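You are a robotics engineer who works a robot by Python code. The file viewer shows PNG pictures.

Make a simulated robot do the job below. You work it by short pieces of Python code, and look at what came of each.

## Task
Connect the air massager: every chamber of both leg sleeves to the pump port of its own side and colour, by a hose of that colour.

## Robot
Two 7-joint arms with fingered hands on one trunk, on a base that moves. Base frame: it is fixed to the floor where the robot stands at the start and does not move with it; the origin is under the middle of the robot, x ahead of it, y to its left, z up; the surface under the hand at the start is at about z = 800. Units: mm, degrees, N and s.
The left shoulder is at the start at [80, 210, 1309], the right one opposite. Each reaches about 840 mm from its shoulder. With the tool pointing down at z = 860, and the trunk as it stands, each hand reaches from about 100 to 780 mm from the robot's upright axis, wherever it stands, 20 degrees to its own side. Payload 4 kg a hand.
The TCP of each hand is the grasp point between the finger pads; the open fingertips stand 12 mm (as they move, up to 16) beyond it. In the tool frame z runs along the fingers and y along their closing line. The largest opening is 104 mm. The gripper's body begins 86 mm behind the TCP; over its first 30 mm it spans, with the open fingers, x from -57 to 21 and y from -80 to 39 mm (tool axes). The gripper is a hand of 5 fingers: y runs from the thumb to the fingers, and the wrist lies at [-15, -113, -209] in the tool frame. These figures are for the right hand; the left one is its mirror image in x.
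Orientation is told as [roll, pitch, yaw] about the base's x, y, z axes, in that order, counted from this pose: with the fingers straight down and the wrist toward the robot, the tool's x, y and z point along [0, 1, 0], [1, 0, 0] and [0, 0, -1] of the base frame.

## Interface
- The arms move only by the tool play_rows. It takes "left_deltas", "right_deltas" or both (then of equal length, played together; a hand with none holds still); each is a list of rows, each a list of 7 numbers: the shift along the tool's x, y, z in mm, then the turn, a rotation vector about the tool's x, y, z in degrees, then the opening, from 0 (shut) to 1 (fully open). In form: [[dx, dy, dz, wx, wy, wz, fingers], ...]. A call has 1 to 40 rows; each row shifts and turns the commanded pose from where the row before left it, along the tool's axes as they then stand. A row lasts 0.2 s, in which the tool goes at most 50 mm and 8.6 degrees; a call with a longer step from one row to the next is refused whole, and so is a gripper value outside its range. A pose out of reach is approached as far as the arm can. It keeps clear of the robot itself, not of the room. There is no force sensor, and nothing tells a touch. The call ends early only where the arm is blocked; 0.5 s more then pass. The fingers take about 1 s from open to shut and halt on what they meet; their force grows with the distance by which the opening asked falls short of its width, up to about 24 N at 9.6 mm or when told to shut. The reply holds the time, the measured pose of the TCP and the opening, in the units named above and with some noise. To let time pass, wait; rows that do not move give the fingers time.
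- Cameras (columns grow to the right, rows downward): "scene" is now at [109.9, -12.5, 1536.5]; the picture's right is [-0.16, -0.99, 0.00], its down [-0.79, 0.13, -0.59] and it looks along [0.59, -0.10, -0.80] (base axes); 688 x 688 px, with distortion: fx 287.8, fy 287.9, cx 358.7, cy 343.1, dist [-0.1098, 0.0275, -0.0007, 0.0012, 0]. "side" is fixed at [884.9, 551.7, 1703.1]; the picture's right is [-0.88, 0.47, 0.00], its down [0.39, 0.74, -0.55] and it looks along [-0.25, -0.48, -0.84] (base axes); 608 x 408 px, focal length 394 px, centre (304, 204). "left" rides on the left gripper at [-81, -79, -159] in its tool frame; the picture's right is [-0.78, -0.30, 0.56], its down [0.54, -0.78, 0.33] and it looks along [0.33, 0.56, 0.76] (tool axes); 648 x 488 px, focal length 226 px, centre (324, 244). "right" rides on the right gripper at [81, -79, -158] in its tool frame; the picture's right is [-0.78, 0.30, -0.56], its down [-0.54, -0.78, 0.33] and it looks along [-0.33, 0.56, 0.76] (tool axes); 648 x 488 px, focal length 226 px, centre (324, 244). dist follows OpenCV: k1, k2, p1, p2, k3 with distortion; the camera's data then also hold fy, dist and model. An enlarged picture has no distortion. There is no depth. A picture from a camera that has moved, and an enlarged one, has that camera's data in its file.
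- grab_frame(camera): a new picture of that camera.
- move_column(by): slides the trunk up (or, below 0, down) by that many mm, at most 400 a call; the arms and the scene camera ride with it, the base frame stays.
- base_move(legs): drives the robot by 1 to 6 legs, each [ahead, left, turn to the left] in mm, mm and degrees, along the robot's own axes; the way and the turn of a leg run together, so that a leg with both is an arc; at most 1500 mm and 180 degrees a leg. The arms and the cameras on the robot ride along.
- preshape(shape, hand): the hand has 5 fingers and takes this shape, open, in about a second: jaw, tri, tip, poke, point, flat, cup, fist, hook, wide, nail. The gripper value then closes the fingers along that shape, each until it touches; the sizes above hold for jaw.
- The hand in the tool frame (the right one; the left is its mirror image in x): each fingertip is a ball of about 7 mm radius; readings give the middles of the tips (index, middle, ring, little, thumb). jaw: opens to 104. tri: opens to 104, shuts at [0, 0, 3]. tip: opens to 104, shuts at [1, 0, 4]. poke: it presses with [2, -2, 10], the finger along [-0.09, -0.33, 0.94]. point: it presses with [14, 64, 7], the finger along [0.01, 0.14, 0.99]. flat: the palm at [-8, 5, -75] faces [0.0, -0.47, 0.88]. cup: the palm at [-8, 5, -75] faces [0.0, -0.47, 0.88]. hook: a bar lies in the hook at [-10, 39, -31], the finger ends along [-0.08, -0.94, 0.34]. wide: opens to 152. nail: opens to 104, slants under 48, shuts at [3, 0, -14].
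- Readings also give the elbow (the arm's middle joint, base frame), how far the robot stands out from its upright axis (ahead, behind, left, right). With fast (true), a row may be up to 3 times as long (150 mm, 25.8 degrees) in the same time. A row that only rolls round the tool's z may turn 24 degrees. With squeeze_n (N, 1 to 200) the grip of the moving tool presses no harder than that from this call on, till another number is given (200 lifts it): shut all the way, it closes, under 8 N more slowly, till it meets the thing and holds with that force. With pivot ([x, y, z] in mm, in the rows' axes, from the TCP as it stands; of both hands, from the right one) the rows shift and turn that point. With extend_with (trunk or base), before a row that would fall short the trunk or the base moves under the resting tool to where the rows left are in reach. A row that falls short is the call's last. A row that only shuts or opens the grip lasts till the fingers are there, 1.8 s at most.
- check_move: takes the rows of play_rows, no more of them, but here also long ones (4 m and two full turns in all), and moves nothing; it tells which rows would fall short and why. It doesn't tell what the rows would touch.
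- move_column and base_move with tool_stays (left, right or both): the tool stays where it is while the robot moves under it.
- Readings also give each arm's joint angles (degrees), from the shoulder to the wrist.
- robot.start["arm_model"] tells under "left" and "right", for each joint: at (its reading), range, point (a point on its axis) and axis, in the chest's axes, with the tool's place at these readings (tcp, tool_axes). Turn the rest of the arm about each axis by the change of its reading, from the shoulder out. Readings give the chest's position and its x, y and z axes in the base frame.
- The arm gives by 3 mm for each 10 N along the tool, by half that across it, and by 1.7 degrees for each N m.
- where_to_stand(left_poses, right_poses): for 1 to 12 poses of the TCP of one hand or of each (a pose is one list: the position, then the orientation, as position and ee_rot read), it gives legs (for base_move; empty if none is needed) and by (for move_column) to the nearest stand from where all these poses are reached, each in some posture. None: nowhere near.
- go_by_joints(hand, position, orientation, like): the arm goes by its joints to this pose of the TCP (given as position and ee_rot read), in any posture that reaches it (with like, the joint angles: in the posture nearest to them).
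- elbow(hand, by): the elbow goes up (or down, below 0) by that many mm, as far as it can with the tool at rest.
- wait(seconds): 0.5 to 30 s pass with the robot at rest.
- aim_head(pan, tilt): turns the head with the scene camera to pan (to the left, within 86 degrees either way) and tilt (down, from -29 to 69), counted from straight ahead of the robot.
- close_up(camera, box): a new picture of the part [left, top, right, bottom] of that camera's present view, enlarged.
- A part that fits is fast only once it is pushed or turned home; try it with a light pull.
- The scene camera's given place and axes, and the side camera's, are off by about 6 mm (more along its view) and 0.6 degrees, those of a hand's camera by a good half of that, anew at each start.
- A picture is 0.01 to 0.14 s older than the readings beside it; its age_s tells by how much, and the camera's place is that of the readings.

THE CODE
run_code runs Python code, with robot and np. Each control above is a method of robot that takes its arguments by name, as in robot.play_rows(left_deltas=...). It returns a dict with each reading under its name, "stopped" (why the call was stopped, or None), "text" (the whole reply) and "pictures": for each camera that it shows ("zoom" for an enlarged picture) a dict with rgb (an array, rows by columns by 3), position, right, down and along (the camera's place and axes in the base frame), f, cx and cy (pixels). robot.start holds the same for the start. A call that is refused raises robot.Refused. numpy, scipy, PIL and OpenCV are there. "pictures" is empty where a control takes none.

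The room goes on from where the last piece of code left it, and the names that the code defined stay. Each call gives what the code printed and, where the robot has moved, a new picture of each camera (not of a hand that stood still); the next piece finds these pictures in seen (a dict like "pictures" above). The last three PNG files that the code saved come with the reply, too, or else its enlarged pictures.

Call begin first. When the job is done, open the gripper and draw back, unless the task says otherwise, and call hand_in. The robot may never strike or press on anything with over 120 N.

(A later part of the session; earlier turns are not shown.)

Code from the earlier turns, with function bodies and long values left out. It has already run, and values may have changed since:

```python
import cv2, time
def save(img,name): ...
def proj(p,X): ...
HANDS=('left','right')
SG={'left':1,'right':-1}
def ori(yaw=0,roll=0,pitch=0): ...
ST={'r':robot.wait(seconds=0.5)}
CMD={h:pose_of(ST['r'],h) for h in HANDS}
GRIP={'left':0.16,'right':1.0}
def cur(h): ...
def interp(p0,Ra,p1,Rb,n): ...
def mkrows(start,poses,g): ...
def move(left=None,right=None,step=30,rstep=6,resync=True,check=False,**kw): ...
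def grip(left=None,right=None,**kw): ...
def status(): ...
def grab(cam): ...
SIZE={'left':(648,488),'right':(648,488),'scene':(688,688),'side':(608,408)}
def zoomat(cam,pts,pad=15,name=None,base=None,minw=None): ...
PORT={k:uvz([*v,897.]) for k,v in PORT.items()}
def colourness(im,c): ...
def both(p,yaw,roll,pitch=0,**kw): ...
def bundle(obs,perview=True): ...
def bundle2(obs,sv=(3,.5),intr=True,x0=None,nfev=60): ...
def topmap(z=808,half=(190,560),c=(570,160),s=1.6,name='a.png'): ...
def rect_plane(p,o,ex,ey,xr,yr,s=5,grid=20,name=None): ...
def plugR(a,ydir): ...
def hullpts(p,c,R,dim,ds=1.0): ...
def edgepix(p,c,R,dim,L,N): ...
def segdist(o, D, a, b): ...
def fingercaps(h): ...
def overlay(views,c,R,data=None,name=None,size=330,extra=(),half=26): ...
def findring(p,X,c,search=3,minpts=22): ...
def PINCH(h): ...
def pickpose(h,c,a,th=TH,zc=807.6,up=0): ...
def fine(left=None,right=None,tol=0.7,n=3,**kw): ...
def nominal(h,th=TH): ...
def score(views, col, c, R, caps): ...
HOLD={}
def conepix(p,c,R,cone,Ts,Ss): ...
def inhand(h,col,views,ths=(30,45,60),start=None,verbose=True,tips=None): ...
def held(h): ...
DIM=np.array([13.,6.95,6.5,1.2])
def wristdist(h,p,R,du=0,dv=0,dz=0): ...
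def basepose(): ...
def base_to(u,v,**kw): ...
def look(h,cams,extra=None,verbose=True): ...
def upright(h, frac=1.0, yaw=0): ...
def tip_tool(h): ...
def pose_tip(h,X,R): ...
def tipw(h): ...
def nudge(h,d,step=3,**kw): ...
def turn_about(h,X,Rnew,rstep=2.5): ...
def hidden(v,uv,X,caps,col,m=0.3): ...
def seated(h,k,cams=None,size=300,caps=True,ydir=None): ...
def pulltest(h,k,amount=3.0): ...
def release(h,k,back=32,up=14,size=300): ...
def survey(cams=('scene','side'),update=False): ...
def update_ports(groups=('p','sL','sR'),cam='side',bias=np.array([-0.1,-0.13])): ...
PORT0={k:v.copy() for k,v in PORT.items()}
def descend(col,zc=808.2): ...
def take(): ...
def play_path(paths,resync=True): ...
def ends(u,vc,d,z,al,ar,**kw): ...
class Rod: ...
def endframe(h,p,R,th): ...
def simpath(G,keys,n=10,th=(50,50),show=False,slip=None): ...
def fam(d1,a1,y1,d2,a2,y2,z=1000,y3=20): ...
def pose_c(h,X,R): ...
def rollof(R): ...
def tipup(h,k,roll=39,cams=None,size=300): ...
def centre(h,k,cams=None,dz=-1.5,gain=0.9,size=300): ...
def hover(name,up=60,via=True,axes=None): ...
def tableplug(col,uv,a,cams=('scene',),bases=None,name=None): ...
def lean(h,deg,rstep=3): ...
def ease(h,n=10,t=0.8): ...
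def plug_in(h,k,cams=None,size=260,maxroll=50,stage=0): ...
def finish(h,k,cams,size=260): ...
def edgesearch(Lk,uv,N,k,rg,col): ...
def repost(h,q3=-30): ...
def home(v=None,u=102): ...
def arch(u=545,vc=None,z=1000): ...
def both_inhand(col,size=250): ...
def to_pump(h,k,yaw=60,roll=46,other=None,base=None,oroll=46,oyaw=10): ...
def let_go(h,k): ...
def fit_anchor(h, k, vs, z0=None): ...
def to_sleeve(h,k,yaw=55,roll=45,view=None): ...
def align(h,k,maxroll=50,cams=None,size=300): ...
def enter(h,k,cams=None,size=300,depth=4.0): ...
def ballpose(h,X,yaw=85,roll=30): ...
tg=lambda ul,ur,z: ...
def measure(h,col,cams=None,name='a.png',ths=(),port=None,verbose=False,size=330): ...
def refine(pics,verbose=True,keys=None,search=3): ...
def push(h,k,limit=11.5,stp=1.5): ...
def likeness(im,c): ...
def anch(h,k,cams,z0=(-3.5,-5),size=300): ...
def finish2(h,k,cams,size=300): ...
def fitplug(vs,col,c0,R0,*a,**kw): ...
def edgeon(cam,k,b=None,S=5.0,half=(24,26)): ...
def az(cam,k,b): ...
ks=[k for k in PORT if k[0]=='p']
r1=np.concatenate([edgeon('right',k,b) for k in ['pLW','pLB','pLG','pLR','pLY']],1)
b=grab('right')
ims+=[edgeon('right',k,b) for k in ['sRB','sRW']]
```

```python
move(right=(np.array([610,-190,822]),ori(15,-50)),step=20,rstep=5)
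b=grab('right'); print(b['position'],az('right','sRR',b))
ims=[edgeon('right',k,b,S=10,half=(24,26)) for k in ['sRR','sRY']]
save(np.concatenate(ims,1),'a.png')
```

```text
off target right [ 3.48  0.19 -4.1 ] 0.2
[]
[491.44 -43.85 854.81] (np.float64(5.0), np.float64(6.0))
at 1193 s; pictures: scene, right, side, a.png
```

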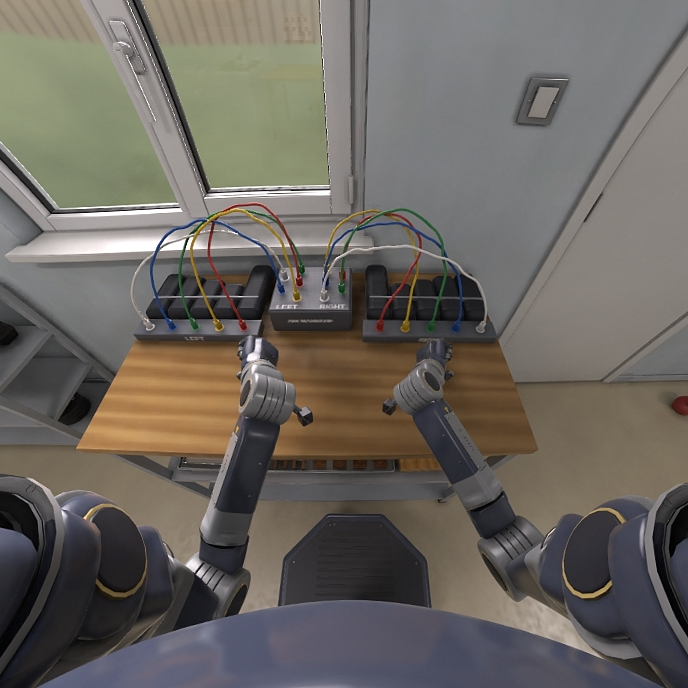

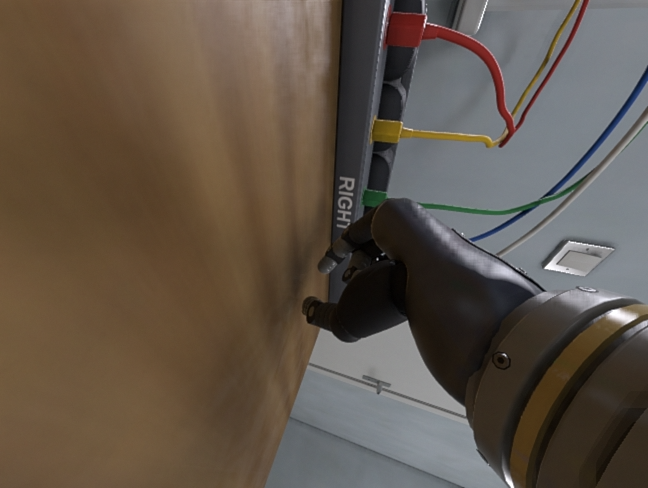

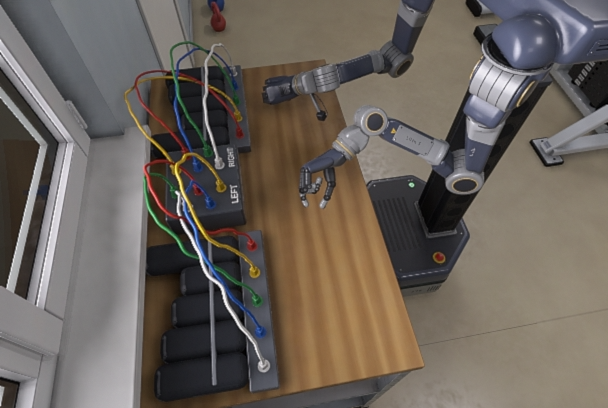

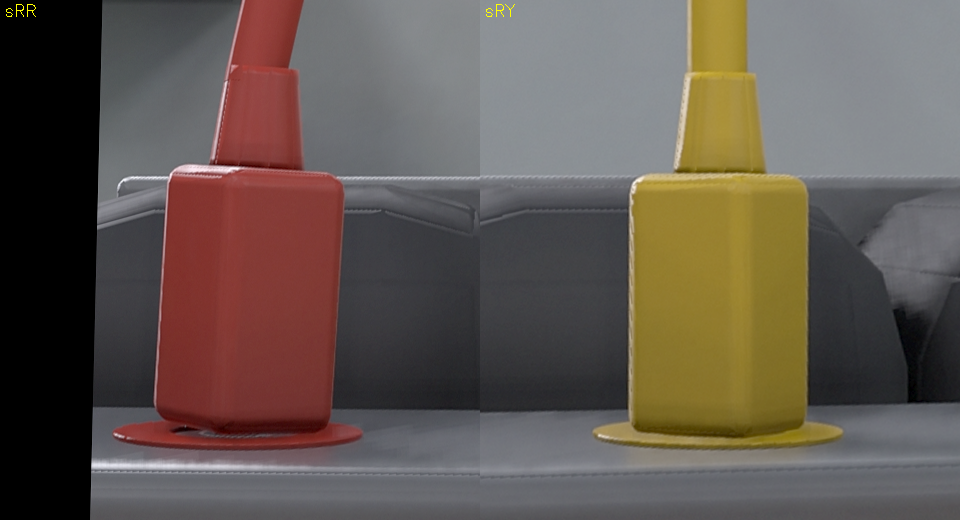

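```python
move(right=(np.array([560,-200,900]),ori(0,-30)),left=(np.array([560,290,920]),ori(0,20)),step=20,rstep=6)
move(right=(np.array([570,-220,930]),ori(0,10)),left=(np.array([570,290,930]),ori(0,-10)),step=20,rstep=7)
base_to(102,0)
for hh in HANDS: repost(hh)
h='right';k='sRR'
move(left=(np.array([630,215,900]),ori(0,-45)),right=(np.array([620,-80,900]),ori(-55,42)),step=20,rstep=6)
update_ports(('sR',))
best=None; vs=[refine([zoomat(cm,PORT[k]+[0,0,14]),zoomat(cm,[PORT[x] for x in ('sRR','sRY','sRG')],pad=14)],verbose=False)[0] for cm in ('left','scene','side')]
for yw in (-40,-55,-70):
    c,R,d=fitplug(vs,'R',PORT[k]+[0,0,13.5],plugR([0,0,-1],[np.cos(np.radians(yw)),np.sin(np.radians(yw)),0]),(),prior=(4,1.5,1.5,15,3,3),ranges=(4,3,2,1.2,.8,.8),verbose=False)
    s=sum(x[1] for x in d); print(yw,d,c+R[:,0]*23-PORT[k],R[:,0],np.degrees(np.arctan2(R[1,1],R[0,1])).round(1))
    if best is None or s>best[0]: best=(s,c,R)
s,cP,RP=best; im=overlay(vs,cP,RP,name='a.png',size=400,extra=[PORT[k]]); print(DIM); status()
```

```text
base [98.  -2.5  0.1]
sR too few rings 1
-40 [('left', 48, 53), ('scene', 18, 31), ('side', 34, 35)] [ 0.12  0.3  -8.9 ] [ 0.01  0.04 -1.  ] -47.9
-55 [('left', 48, 53), ('scene', 18, 31), ('side', 34, 35)] [ 0.13  0.25 -8.93] [ 0.01  0.04 -1.  ] -47.9
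-70 [('left', 27, 49), ('scene', 20, 29), ('side', 16, 26)] [ 1.08 -0.4  -9.29] [ 0.03  0.03 -1.  ] -67.0
[13.    6.95  6.5   1.2 ]
left [629.91 216.87 900.6 ] rpy [-44.9   0.1   0.1] w 26.7 q [35.7, 24.2, -12.2, 89.2, 54.3, -84.4, 1.3] elbow [263.05 275.15 903.1 ]
right [621.18 -79.54 900.  ] rpy [ 42.2  -0.2 -54.9] w 25.4 q [7.8, 11.5, -41.3, 108.9, -30.7, -79.1, 100.4] elbow [ 222.86 -232.2   890.6 ]
chest [ 104.57   -1.46 1186.  ] t 1201.4
at 1201 s; pictures: scene, right, left, side, a.png
```

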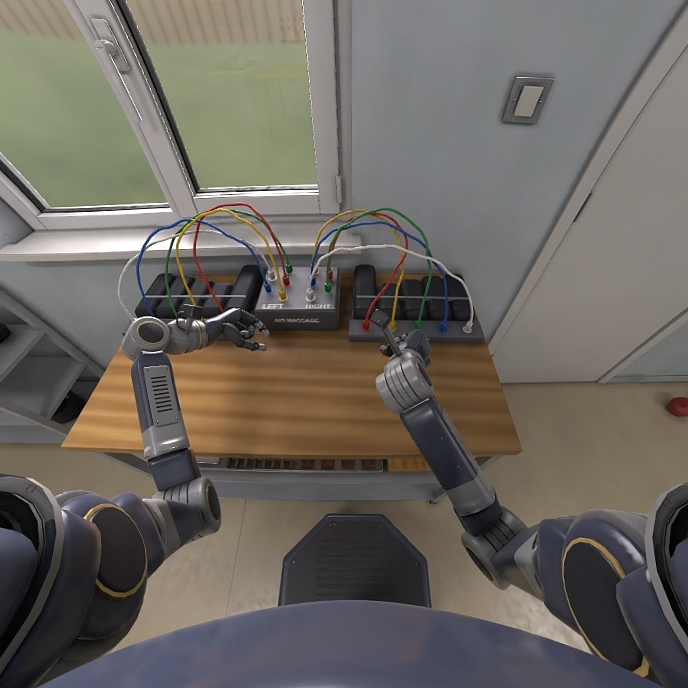

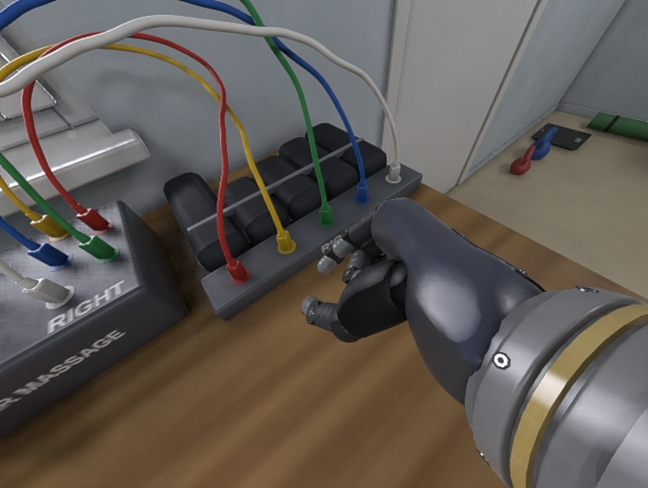

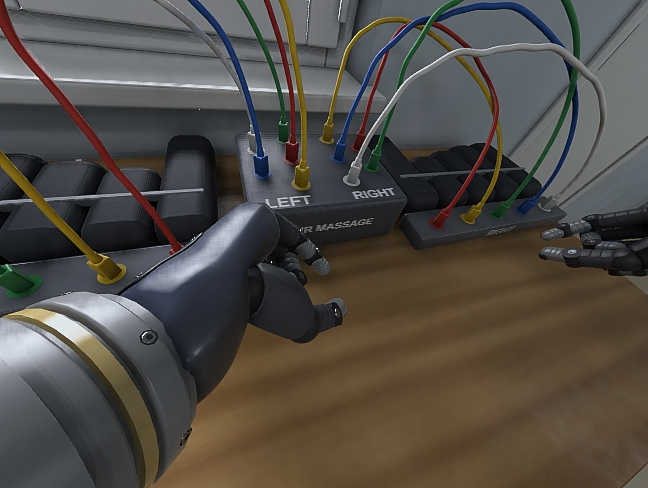

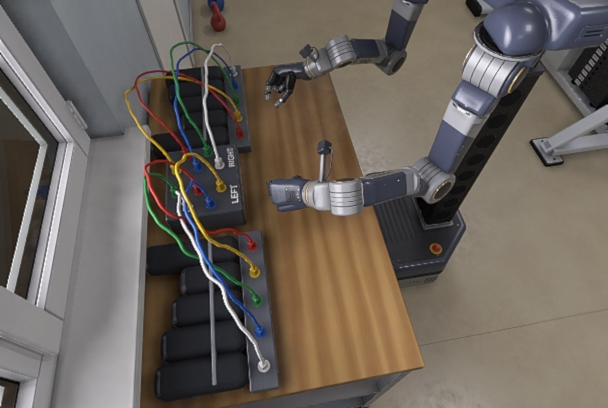

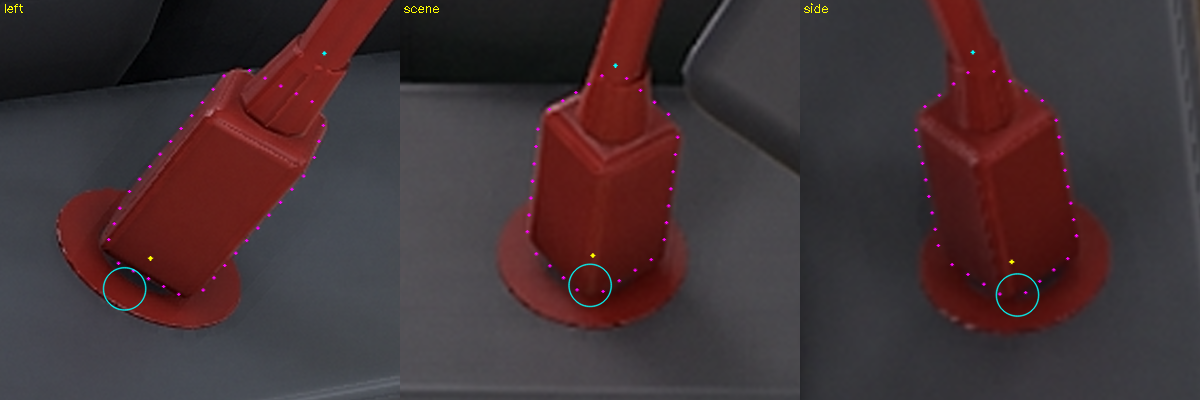

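```python
print([j['range'] for j in robot.start['arm_model']['right']['joints']] if 'joints' in robot.start['arm_model']['right'] else list(robot.start['arm_model']['right'].keys()))
Rg=ori(-50,41); pg=cP-Rg@np.array([-0.6,0,5.0])
hz=-Rg[:,2].copy(); hz[2]=0; hz/=np.linalg.norm(hz)
print(pg,hz)
path=interp(*CMD[h],pg+hz*32+[0,0,14],Rg,8)+interp(pg+hz*32+[0,0,14],Rg,pg+[0,0,-12],Rg,6)
print(robot.check_move(right_deltas=mkrows(CMD[h],path,GRIP[h]))['text'])
print(fine(right=(pg+hz*32+[0,0,14],Rg),step=12)); status()
```

```text
['at', 'range', 'point', 'axis', 'slides', 'tcp', 'tool_axes']
[727.4  -26.89 847.61] [-0.77 -0.64  0.  ]
every row is in reach
right fingertips at the last pose, as now bent (base frame): [[692.0, -266.0, 832.0], [647.0, -260.0, 866.0], [629.0, -264.0, 861.0], [618.0, -267.0, 858.0], [677.0, -230.0, 833.0]]
{'right': array([ 0.8, -0.6, -1.1])}
left [631.19 218.44 900.2 ] rpy [-44.8   0.    0.2] w 26.7 q [35.8, 24.2, -12.2, 89.1, 54.3, -84.4, 1.2] elbow [263.05 275.15 903.1 ]
right [703.7 -48.1 860.5] rpy [ 41.1  -0.2 -50.1] w 25.4 q [5.2, 24.8, -40.9, 87.3, -22.1, -68.6, 104.0] elbow [ 292.96 -233.71  906.3 ]
chest [ 104.85   -1.37 1186.4 ] t 1204.9
at 1205 s; pictures: scene, right, side
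```

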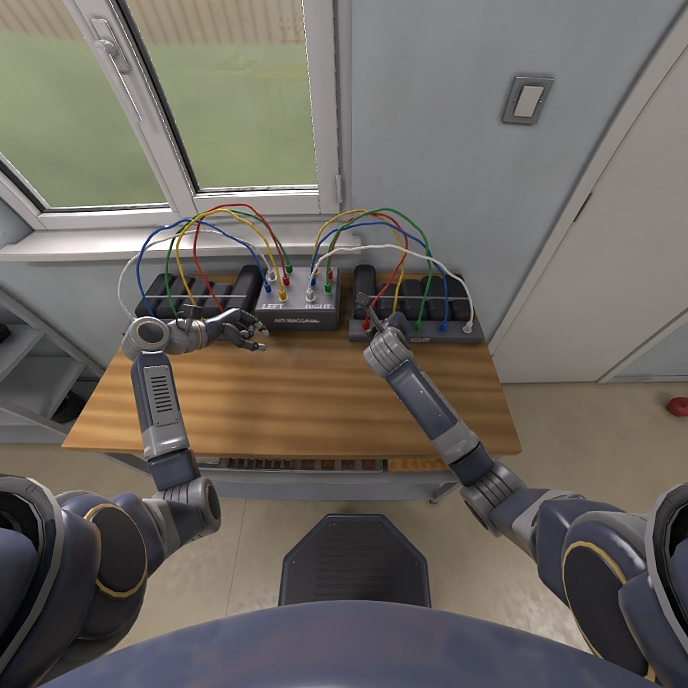

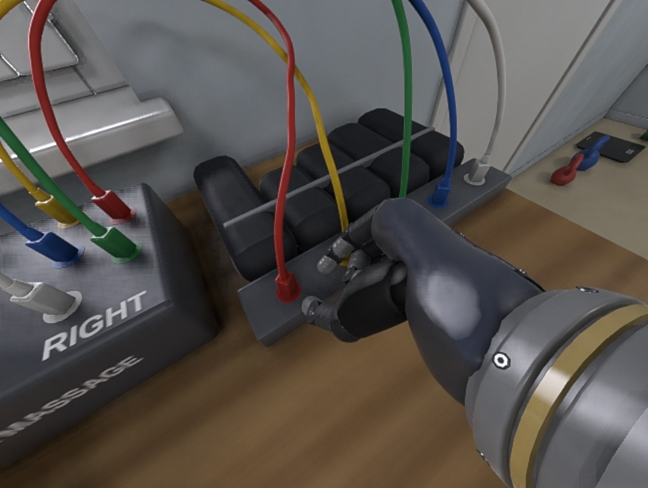

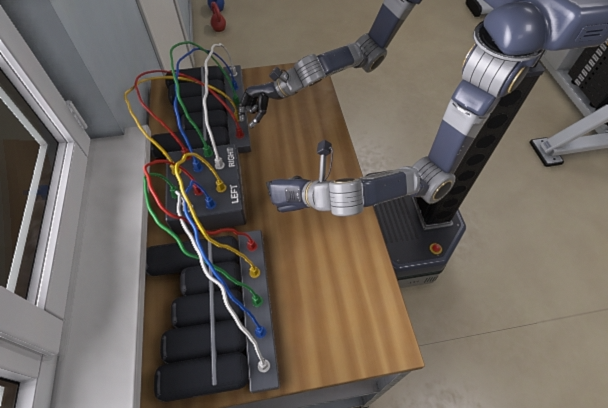

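```python
print(fine(right=(pg,Rg),step=5,tol=1.0)); z=zoomat('right',cur(h)[0],minw=110)['rgb']
grip(right=0,squeeze_n=6); grip(right=0,squeeze_n=200)
p,Rt=cur(h); HOLD[h]=(Rt.T@(cP-p),Rt.T@RP); ft=ST['r']['right_fingertips']; print(ft[0],ft[4])
cams=('right','left','side'); im=measure(h,'R',port=k,cams=cams,size=400); save(z,'b.png')
```

```text
{'right': array([-1.1,  0.4,  0.5])}
[1.1, 8.8, 3.8] [-0.1, -13.7, 1.8]
anchored [('right', 5, 13), ('left', 33, 37), ('side', 27, 27)] tip-port [ 0.08  0.06 -8.45] axis [ 0.03  0.01 -1.  ]
right [4, 36, 25] (anchored) c_tool [-0.6 -1.4  4.8] theta 50.4 axis [ 0.03  0.01 -1.  ] tip-port [ 0.1  0.1 -8.5] cmd-cur [-1.6  1.   0.2]
at 1210 s; pictures: scene, right, side, a.png, b.png
```

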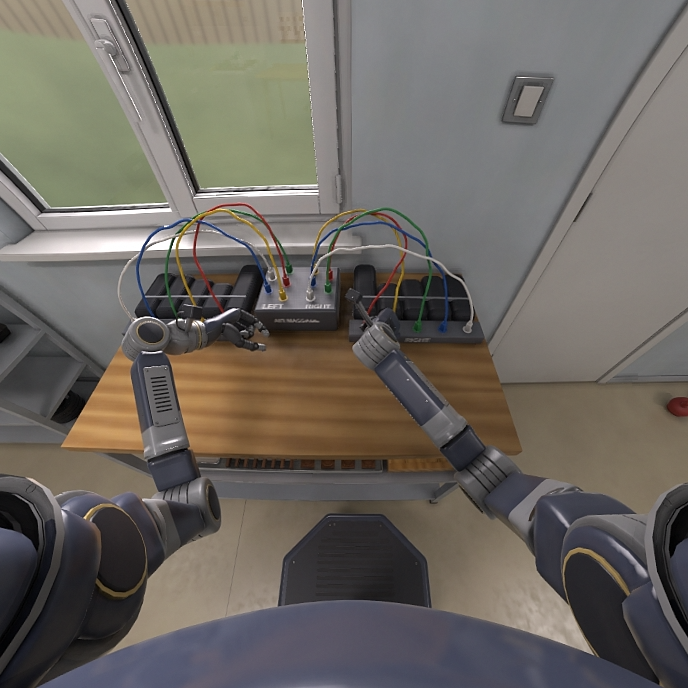

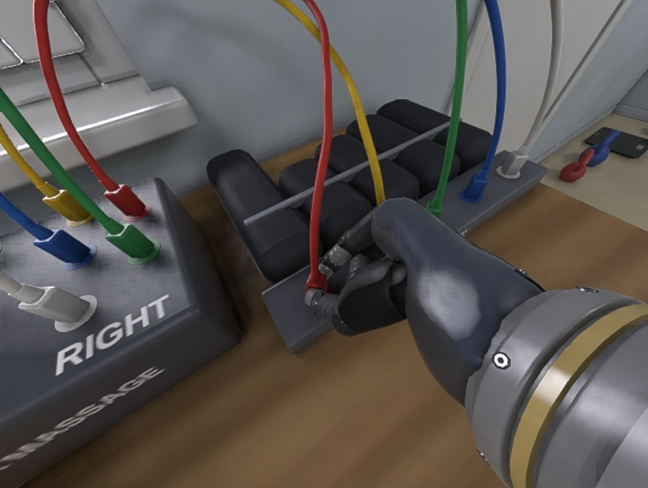

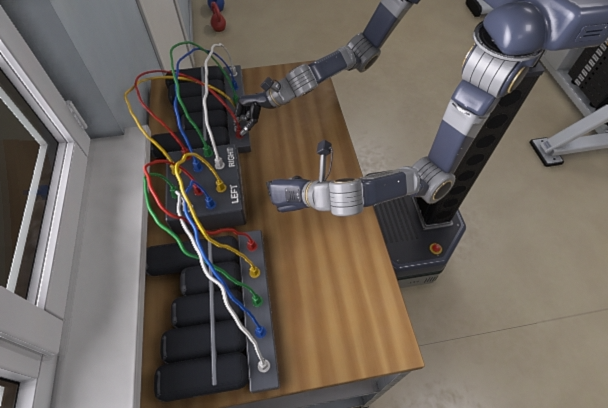

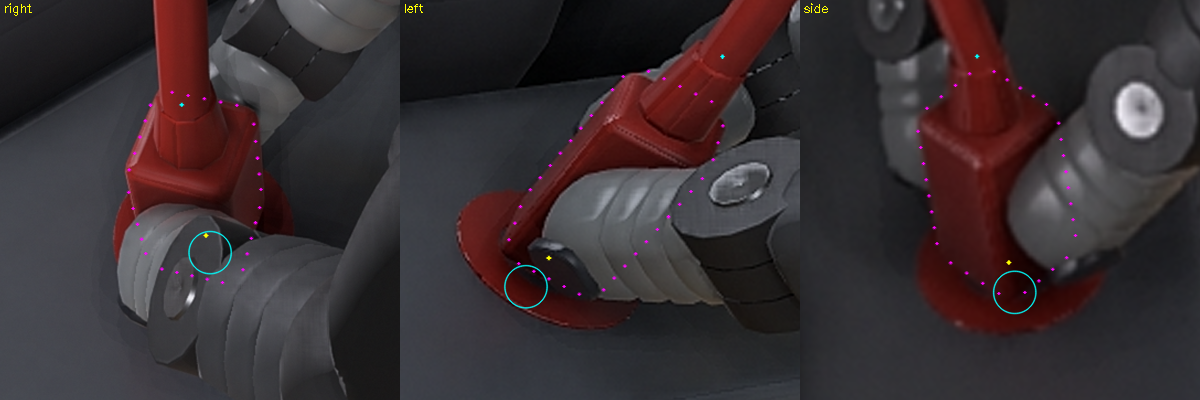

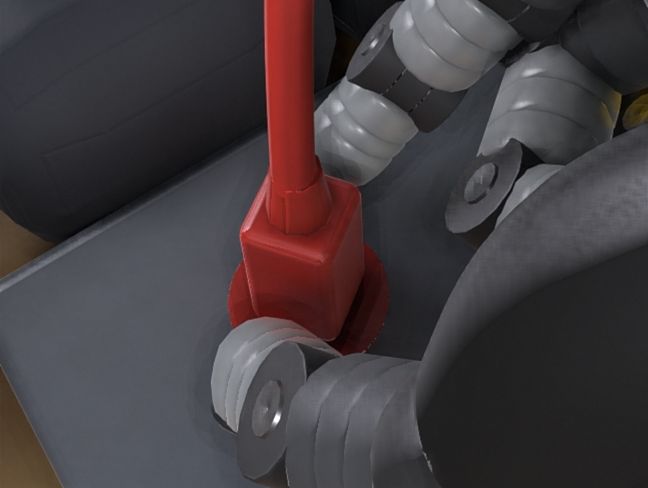

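```python
HOLD[h]=(HOLD[h][0],HOLD[h][1])
z0=cur(h)[0][2]; log=[]
for i in range(10):
    nudge(h,[0,0.1,-1.5],step=1.5); e=(CMD[h][0]-cur(h)[0])[2]; log.append((float(round(z0-cur(h)[0][2],1)),float(round(e,1))))
    if e<-11: break
print(log); im=seated(h,k,cams=cams,size=260)
pulltest(h,k); im2=seated(h,k,cams=cams,size=260)
for i in range(4): nudge(h,[0,0,-1.5],step=1.5)
e=CMD[h][0]-cur(h)[0]; nudge(h,[0,0,-e[2]-1],step=2)
im3=release(h,k,size=260); save(np.concatenate([im,im2,im3],0),'a.png')
```

```text
[(0.2, -1.1), (0.5, -2.3), (0.9, -3.4), (1.1, -4.7), (1.5, -5.8), (1.8, -7.0), (2.0, -8.3), (3.2, -8.6), (3.3, -10.0), (3.6, -11.2)]
sRR [('right', 8, 15), ('left', 30, 33), ('side', 26, 26)] tip-port [-0.1  -0.35 -8.7 ] tilt 1.9 cur z 844.3 cmd-cur [ -2.27   1.52 -11.2 ]
pull: hand rose 3.0 cmd-cur [-0.85  0.85  1.5 ]
sRR [('right', 7, 14), ('left', 32, 34), ('side', 26, 26)] tip-port [-0.16  0.19 -8.85] tilt 0.8 cur z 847.1 cmd-cur [-0.66  0.92  0.2 ]
sRR [('left', 43, 47), ('scene', 25, 30), ('side', 30, 33)] tip-port [ 0.19 -0.57 -9.43] tilt 1.1 cur z 856.3 cmd-cur [0. 0. 0.]
at 1224 s; pictures: scene, right, side, a.png
```

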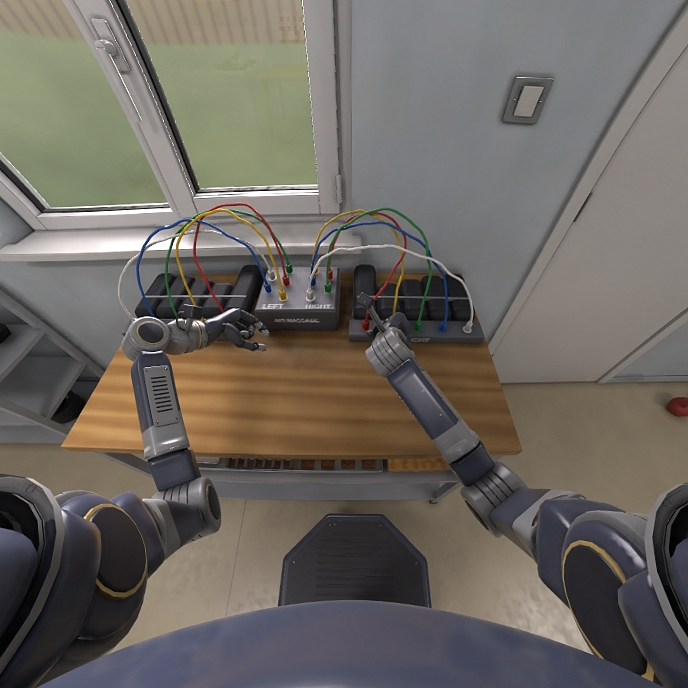

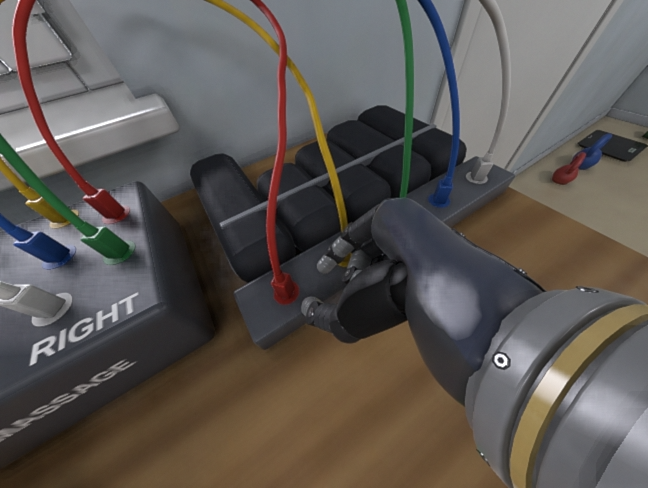

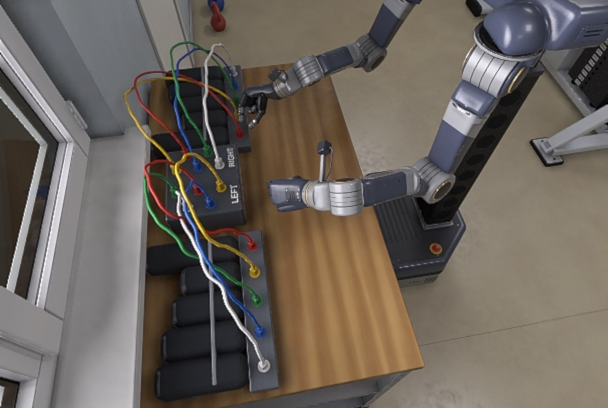

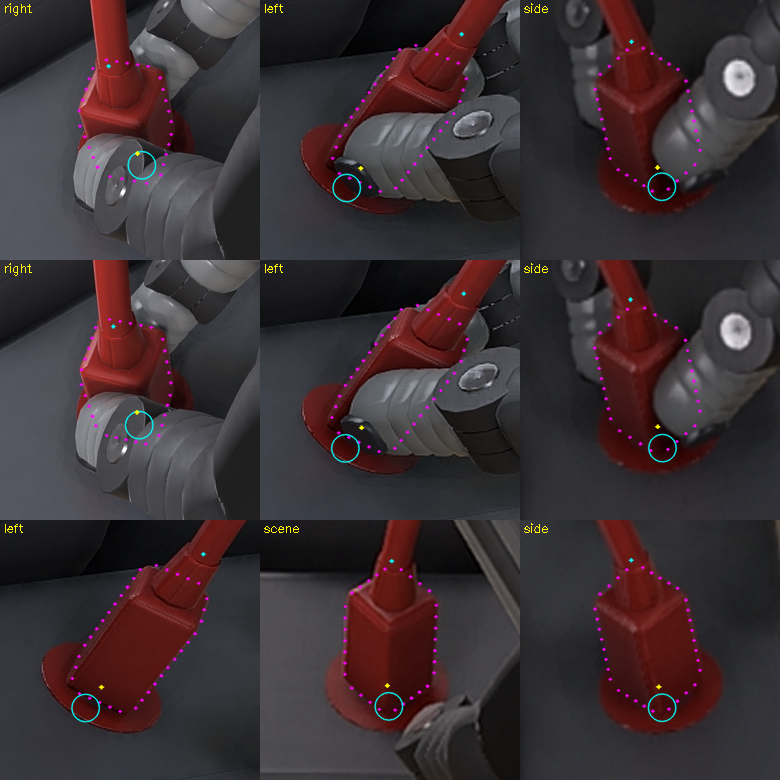

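```python
p,Rt=cur('right'); move(right=(np.array([610,-100,900]),Rt),step=15)
move(right=(np.array([570,-190,900]),ori(0,-10)),left=(np.array([580,260,930]),ori(0,-10)),step=20,rstep=7)
move(right=(np.array([600,-170,830]),ori(15,-50)),step=15,rstep=6)
b=grab('right'); i1=edgeon('right','sRR',b,S=8); i2=edgeon('right','sRY',b,S=8)
robot.wait(seconds=30)
b=grab('right'); i3=edgeon('right','sRR',b,S=8)
save(np.concatenate([i1,i3,i2],1),'a.png')
```

```text
at 1261 s; pictures: scene, right, left, side, a.png
```

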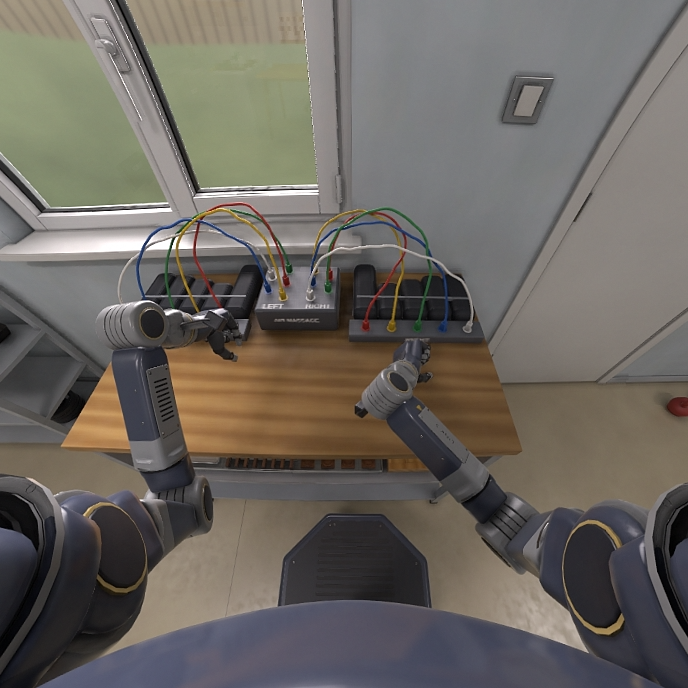

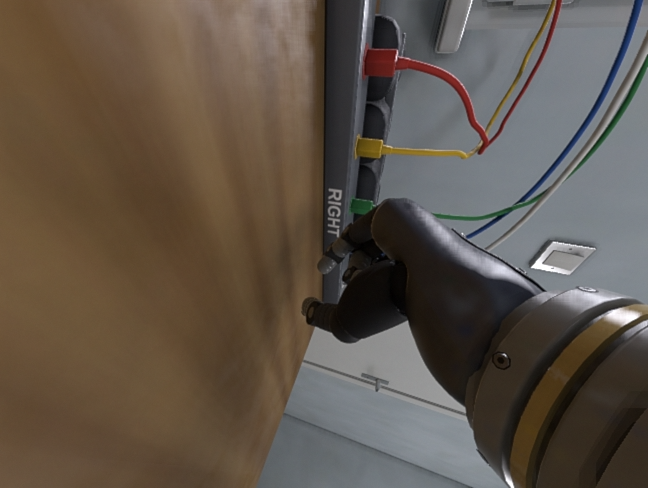

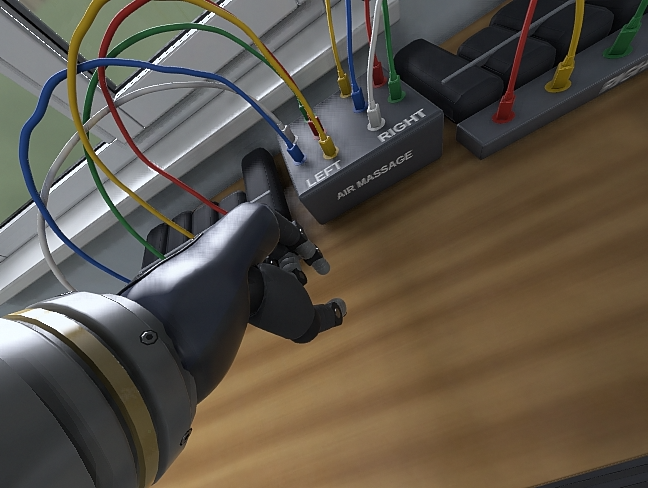

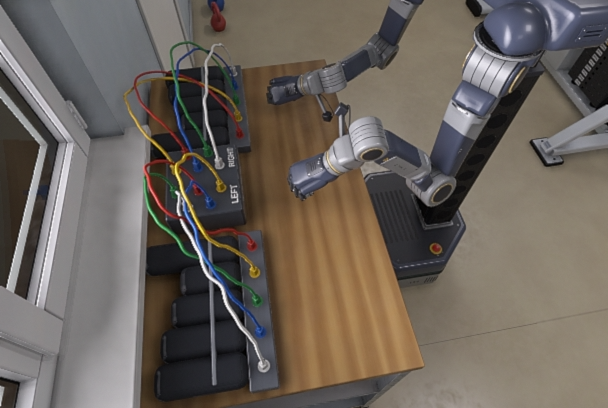

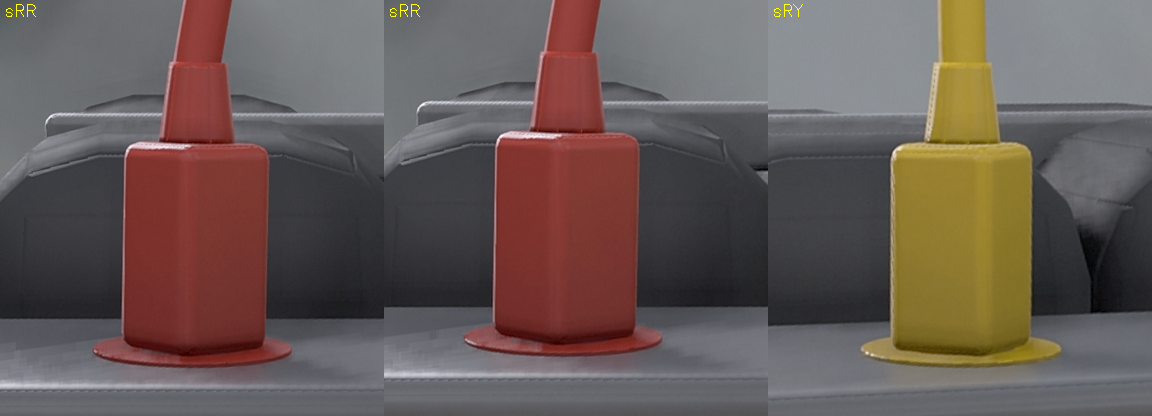

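```python
robot.wait(seconds=30); b=grab('right'); i4=edgeon('right','sRR',b,S=8); save(np.concatenate([i1,i4],1),'b.png')
move(right=(np.array([560,-230,930]),ori(0,-10)),step=20,rstep=6)
move(**{hh:(np.array([520,basepose()[1]+SG[hh]*280,980]),ori(0,0)) for hh in HANDS},step=25,rstep=6)
base_to(20,160)
grip(left=1,right=1); status()
update_ports(); print({k:(PORT[k]-PORT0[k]).round(1)[:2].tolist() for k in ('pLG','pRW','sLR','sLW','sRR','sRW')})
z=zoomat('scene',np.array([[700,680,800],[700,-360,800],[800,680,1150],[800,-360,1150]]),pad=4,name='a.png')
```

```text
off target right [ 1.1 -2.8 -2.7] 0.3
[]
off target right [-3.25  1.47  0.7 ] 0.5
[]
base [ 22.7 163.   -0.2]
left [439.92 442.08 977.7 ] rpy [0.1 0.1 0.2] w 99.2 q [41.3, 29.8, -23.8, 125.9, 23.3, -114.3, 0.7] elbow [197.63 468.71 917.2 ]
right [ 436.51 -115.36  981.2 ] rpy [-0.1  0.   0.3] w 98.8 q [42.5, 30.3, -23.9, 126.5, 24.8, -115.1, 0.7] elbow [ 195.47 -140.47  917.6 ]
chest [  24.33  164.26 1185.5 ] t 1301.8
p 5 shift [-0.06  0.08  0.01] res 0.12
sL 5 shift [-0.08  0.03 -0.01] res 0.08
sR too few rings 1
{'pLG': [0.0, 0.0], 'pRW': [0.0, 0.0], 'sLR': [-1.6, 2.7], 'sLW': [0.8, 2.7], 'sRR': [-0.8, 1.3], 'sRW': [-3.0, 1.2]}
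at 1302 s; pictures: scene, right, left, side, b.png, a.png
```

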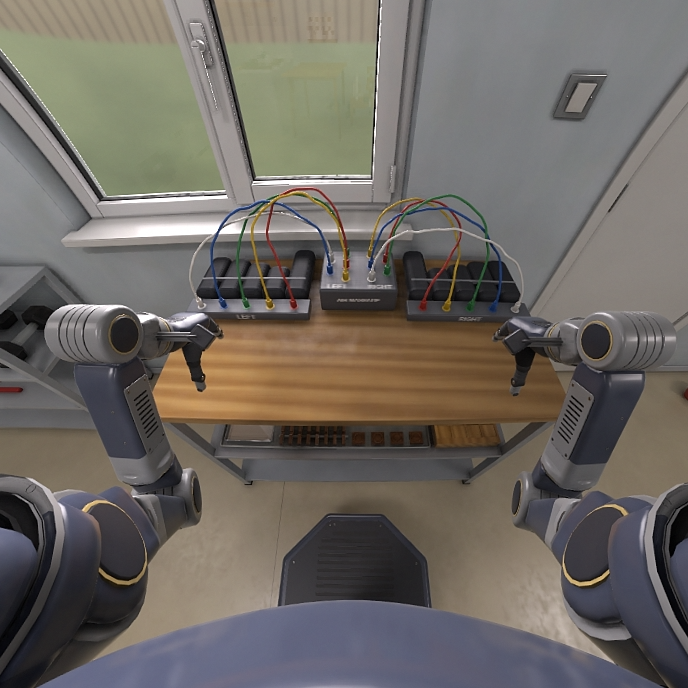

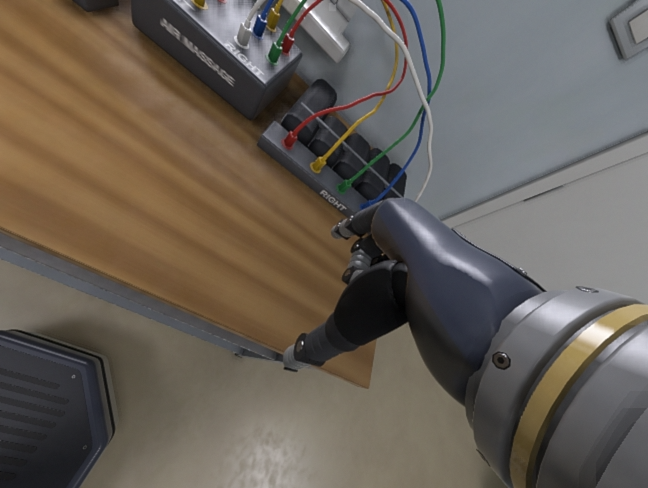

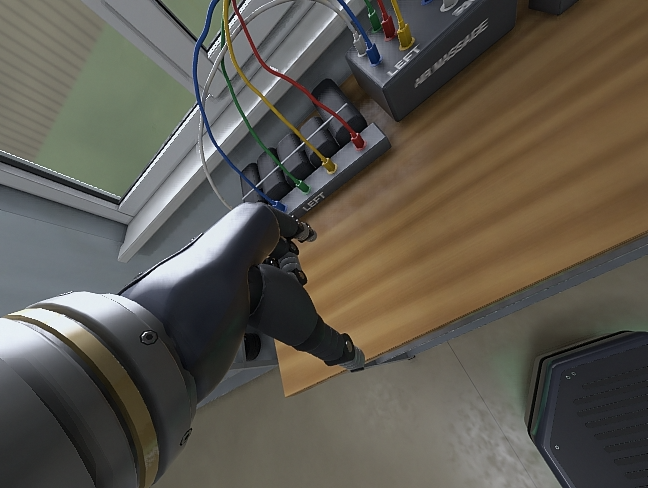

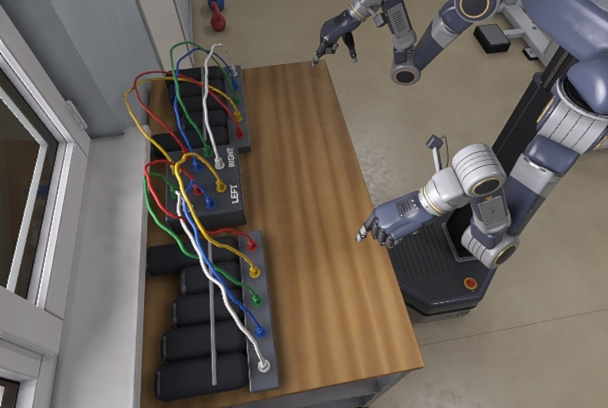

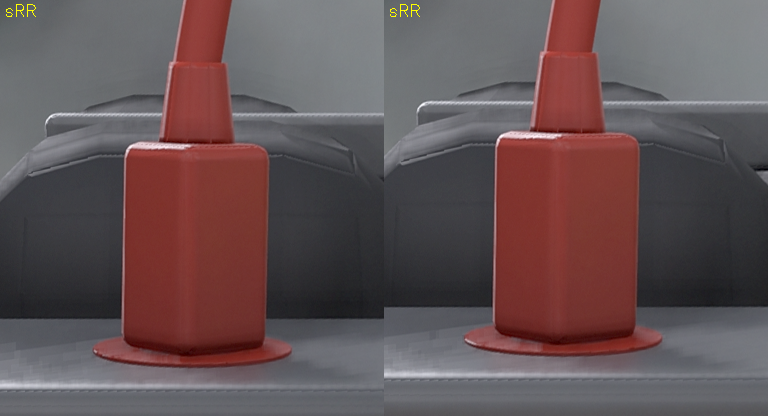

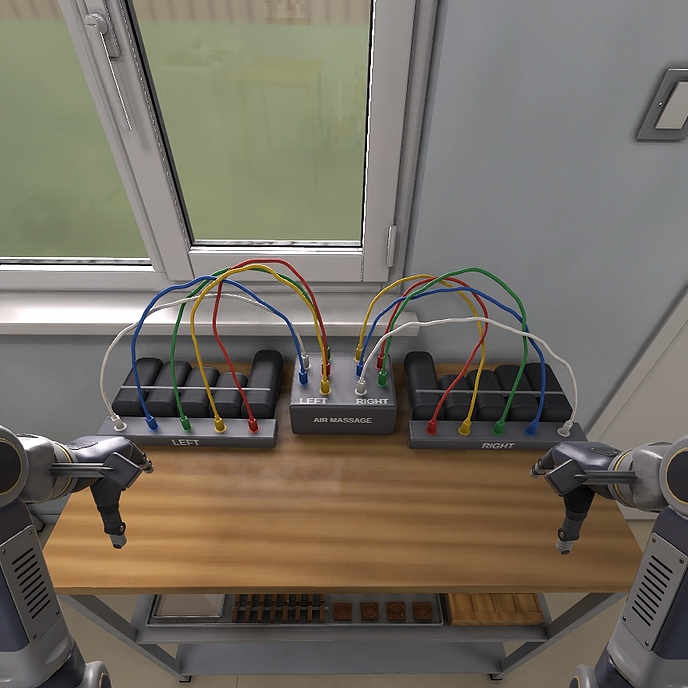

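Request:
hand_in()

```text
Handed in.
```

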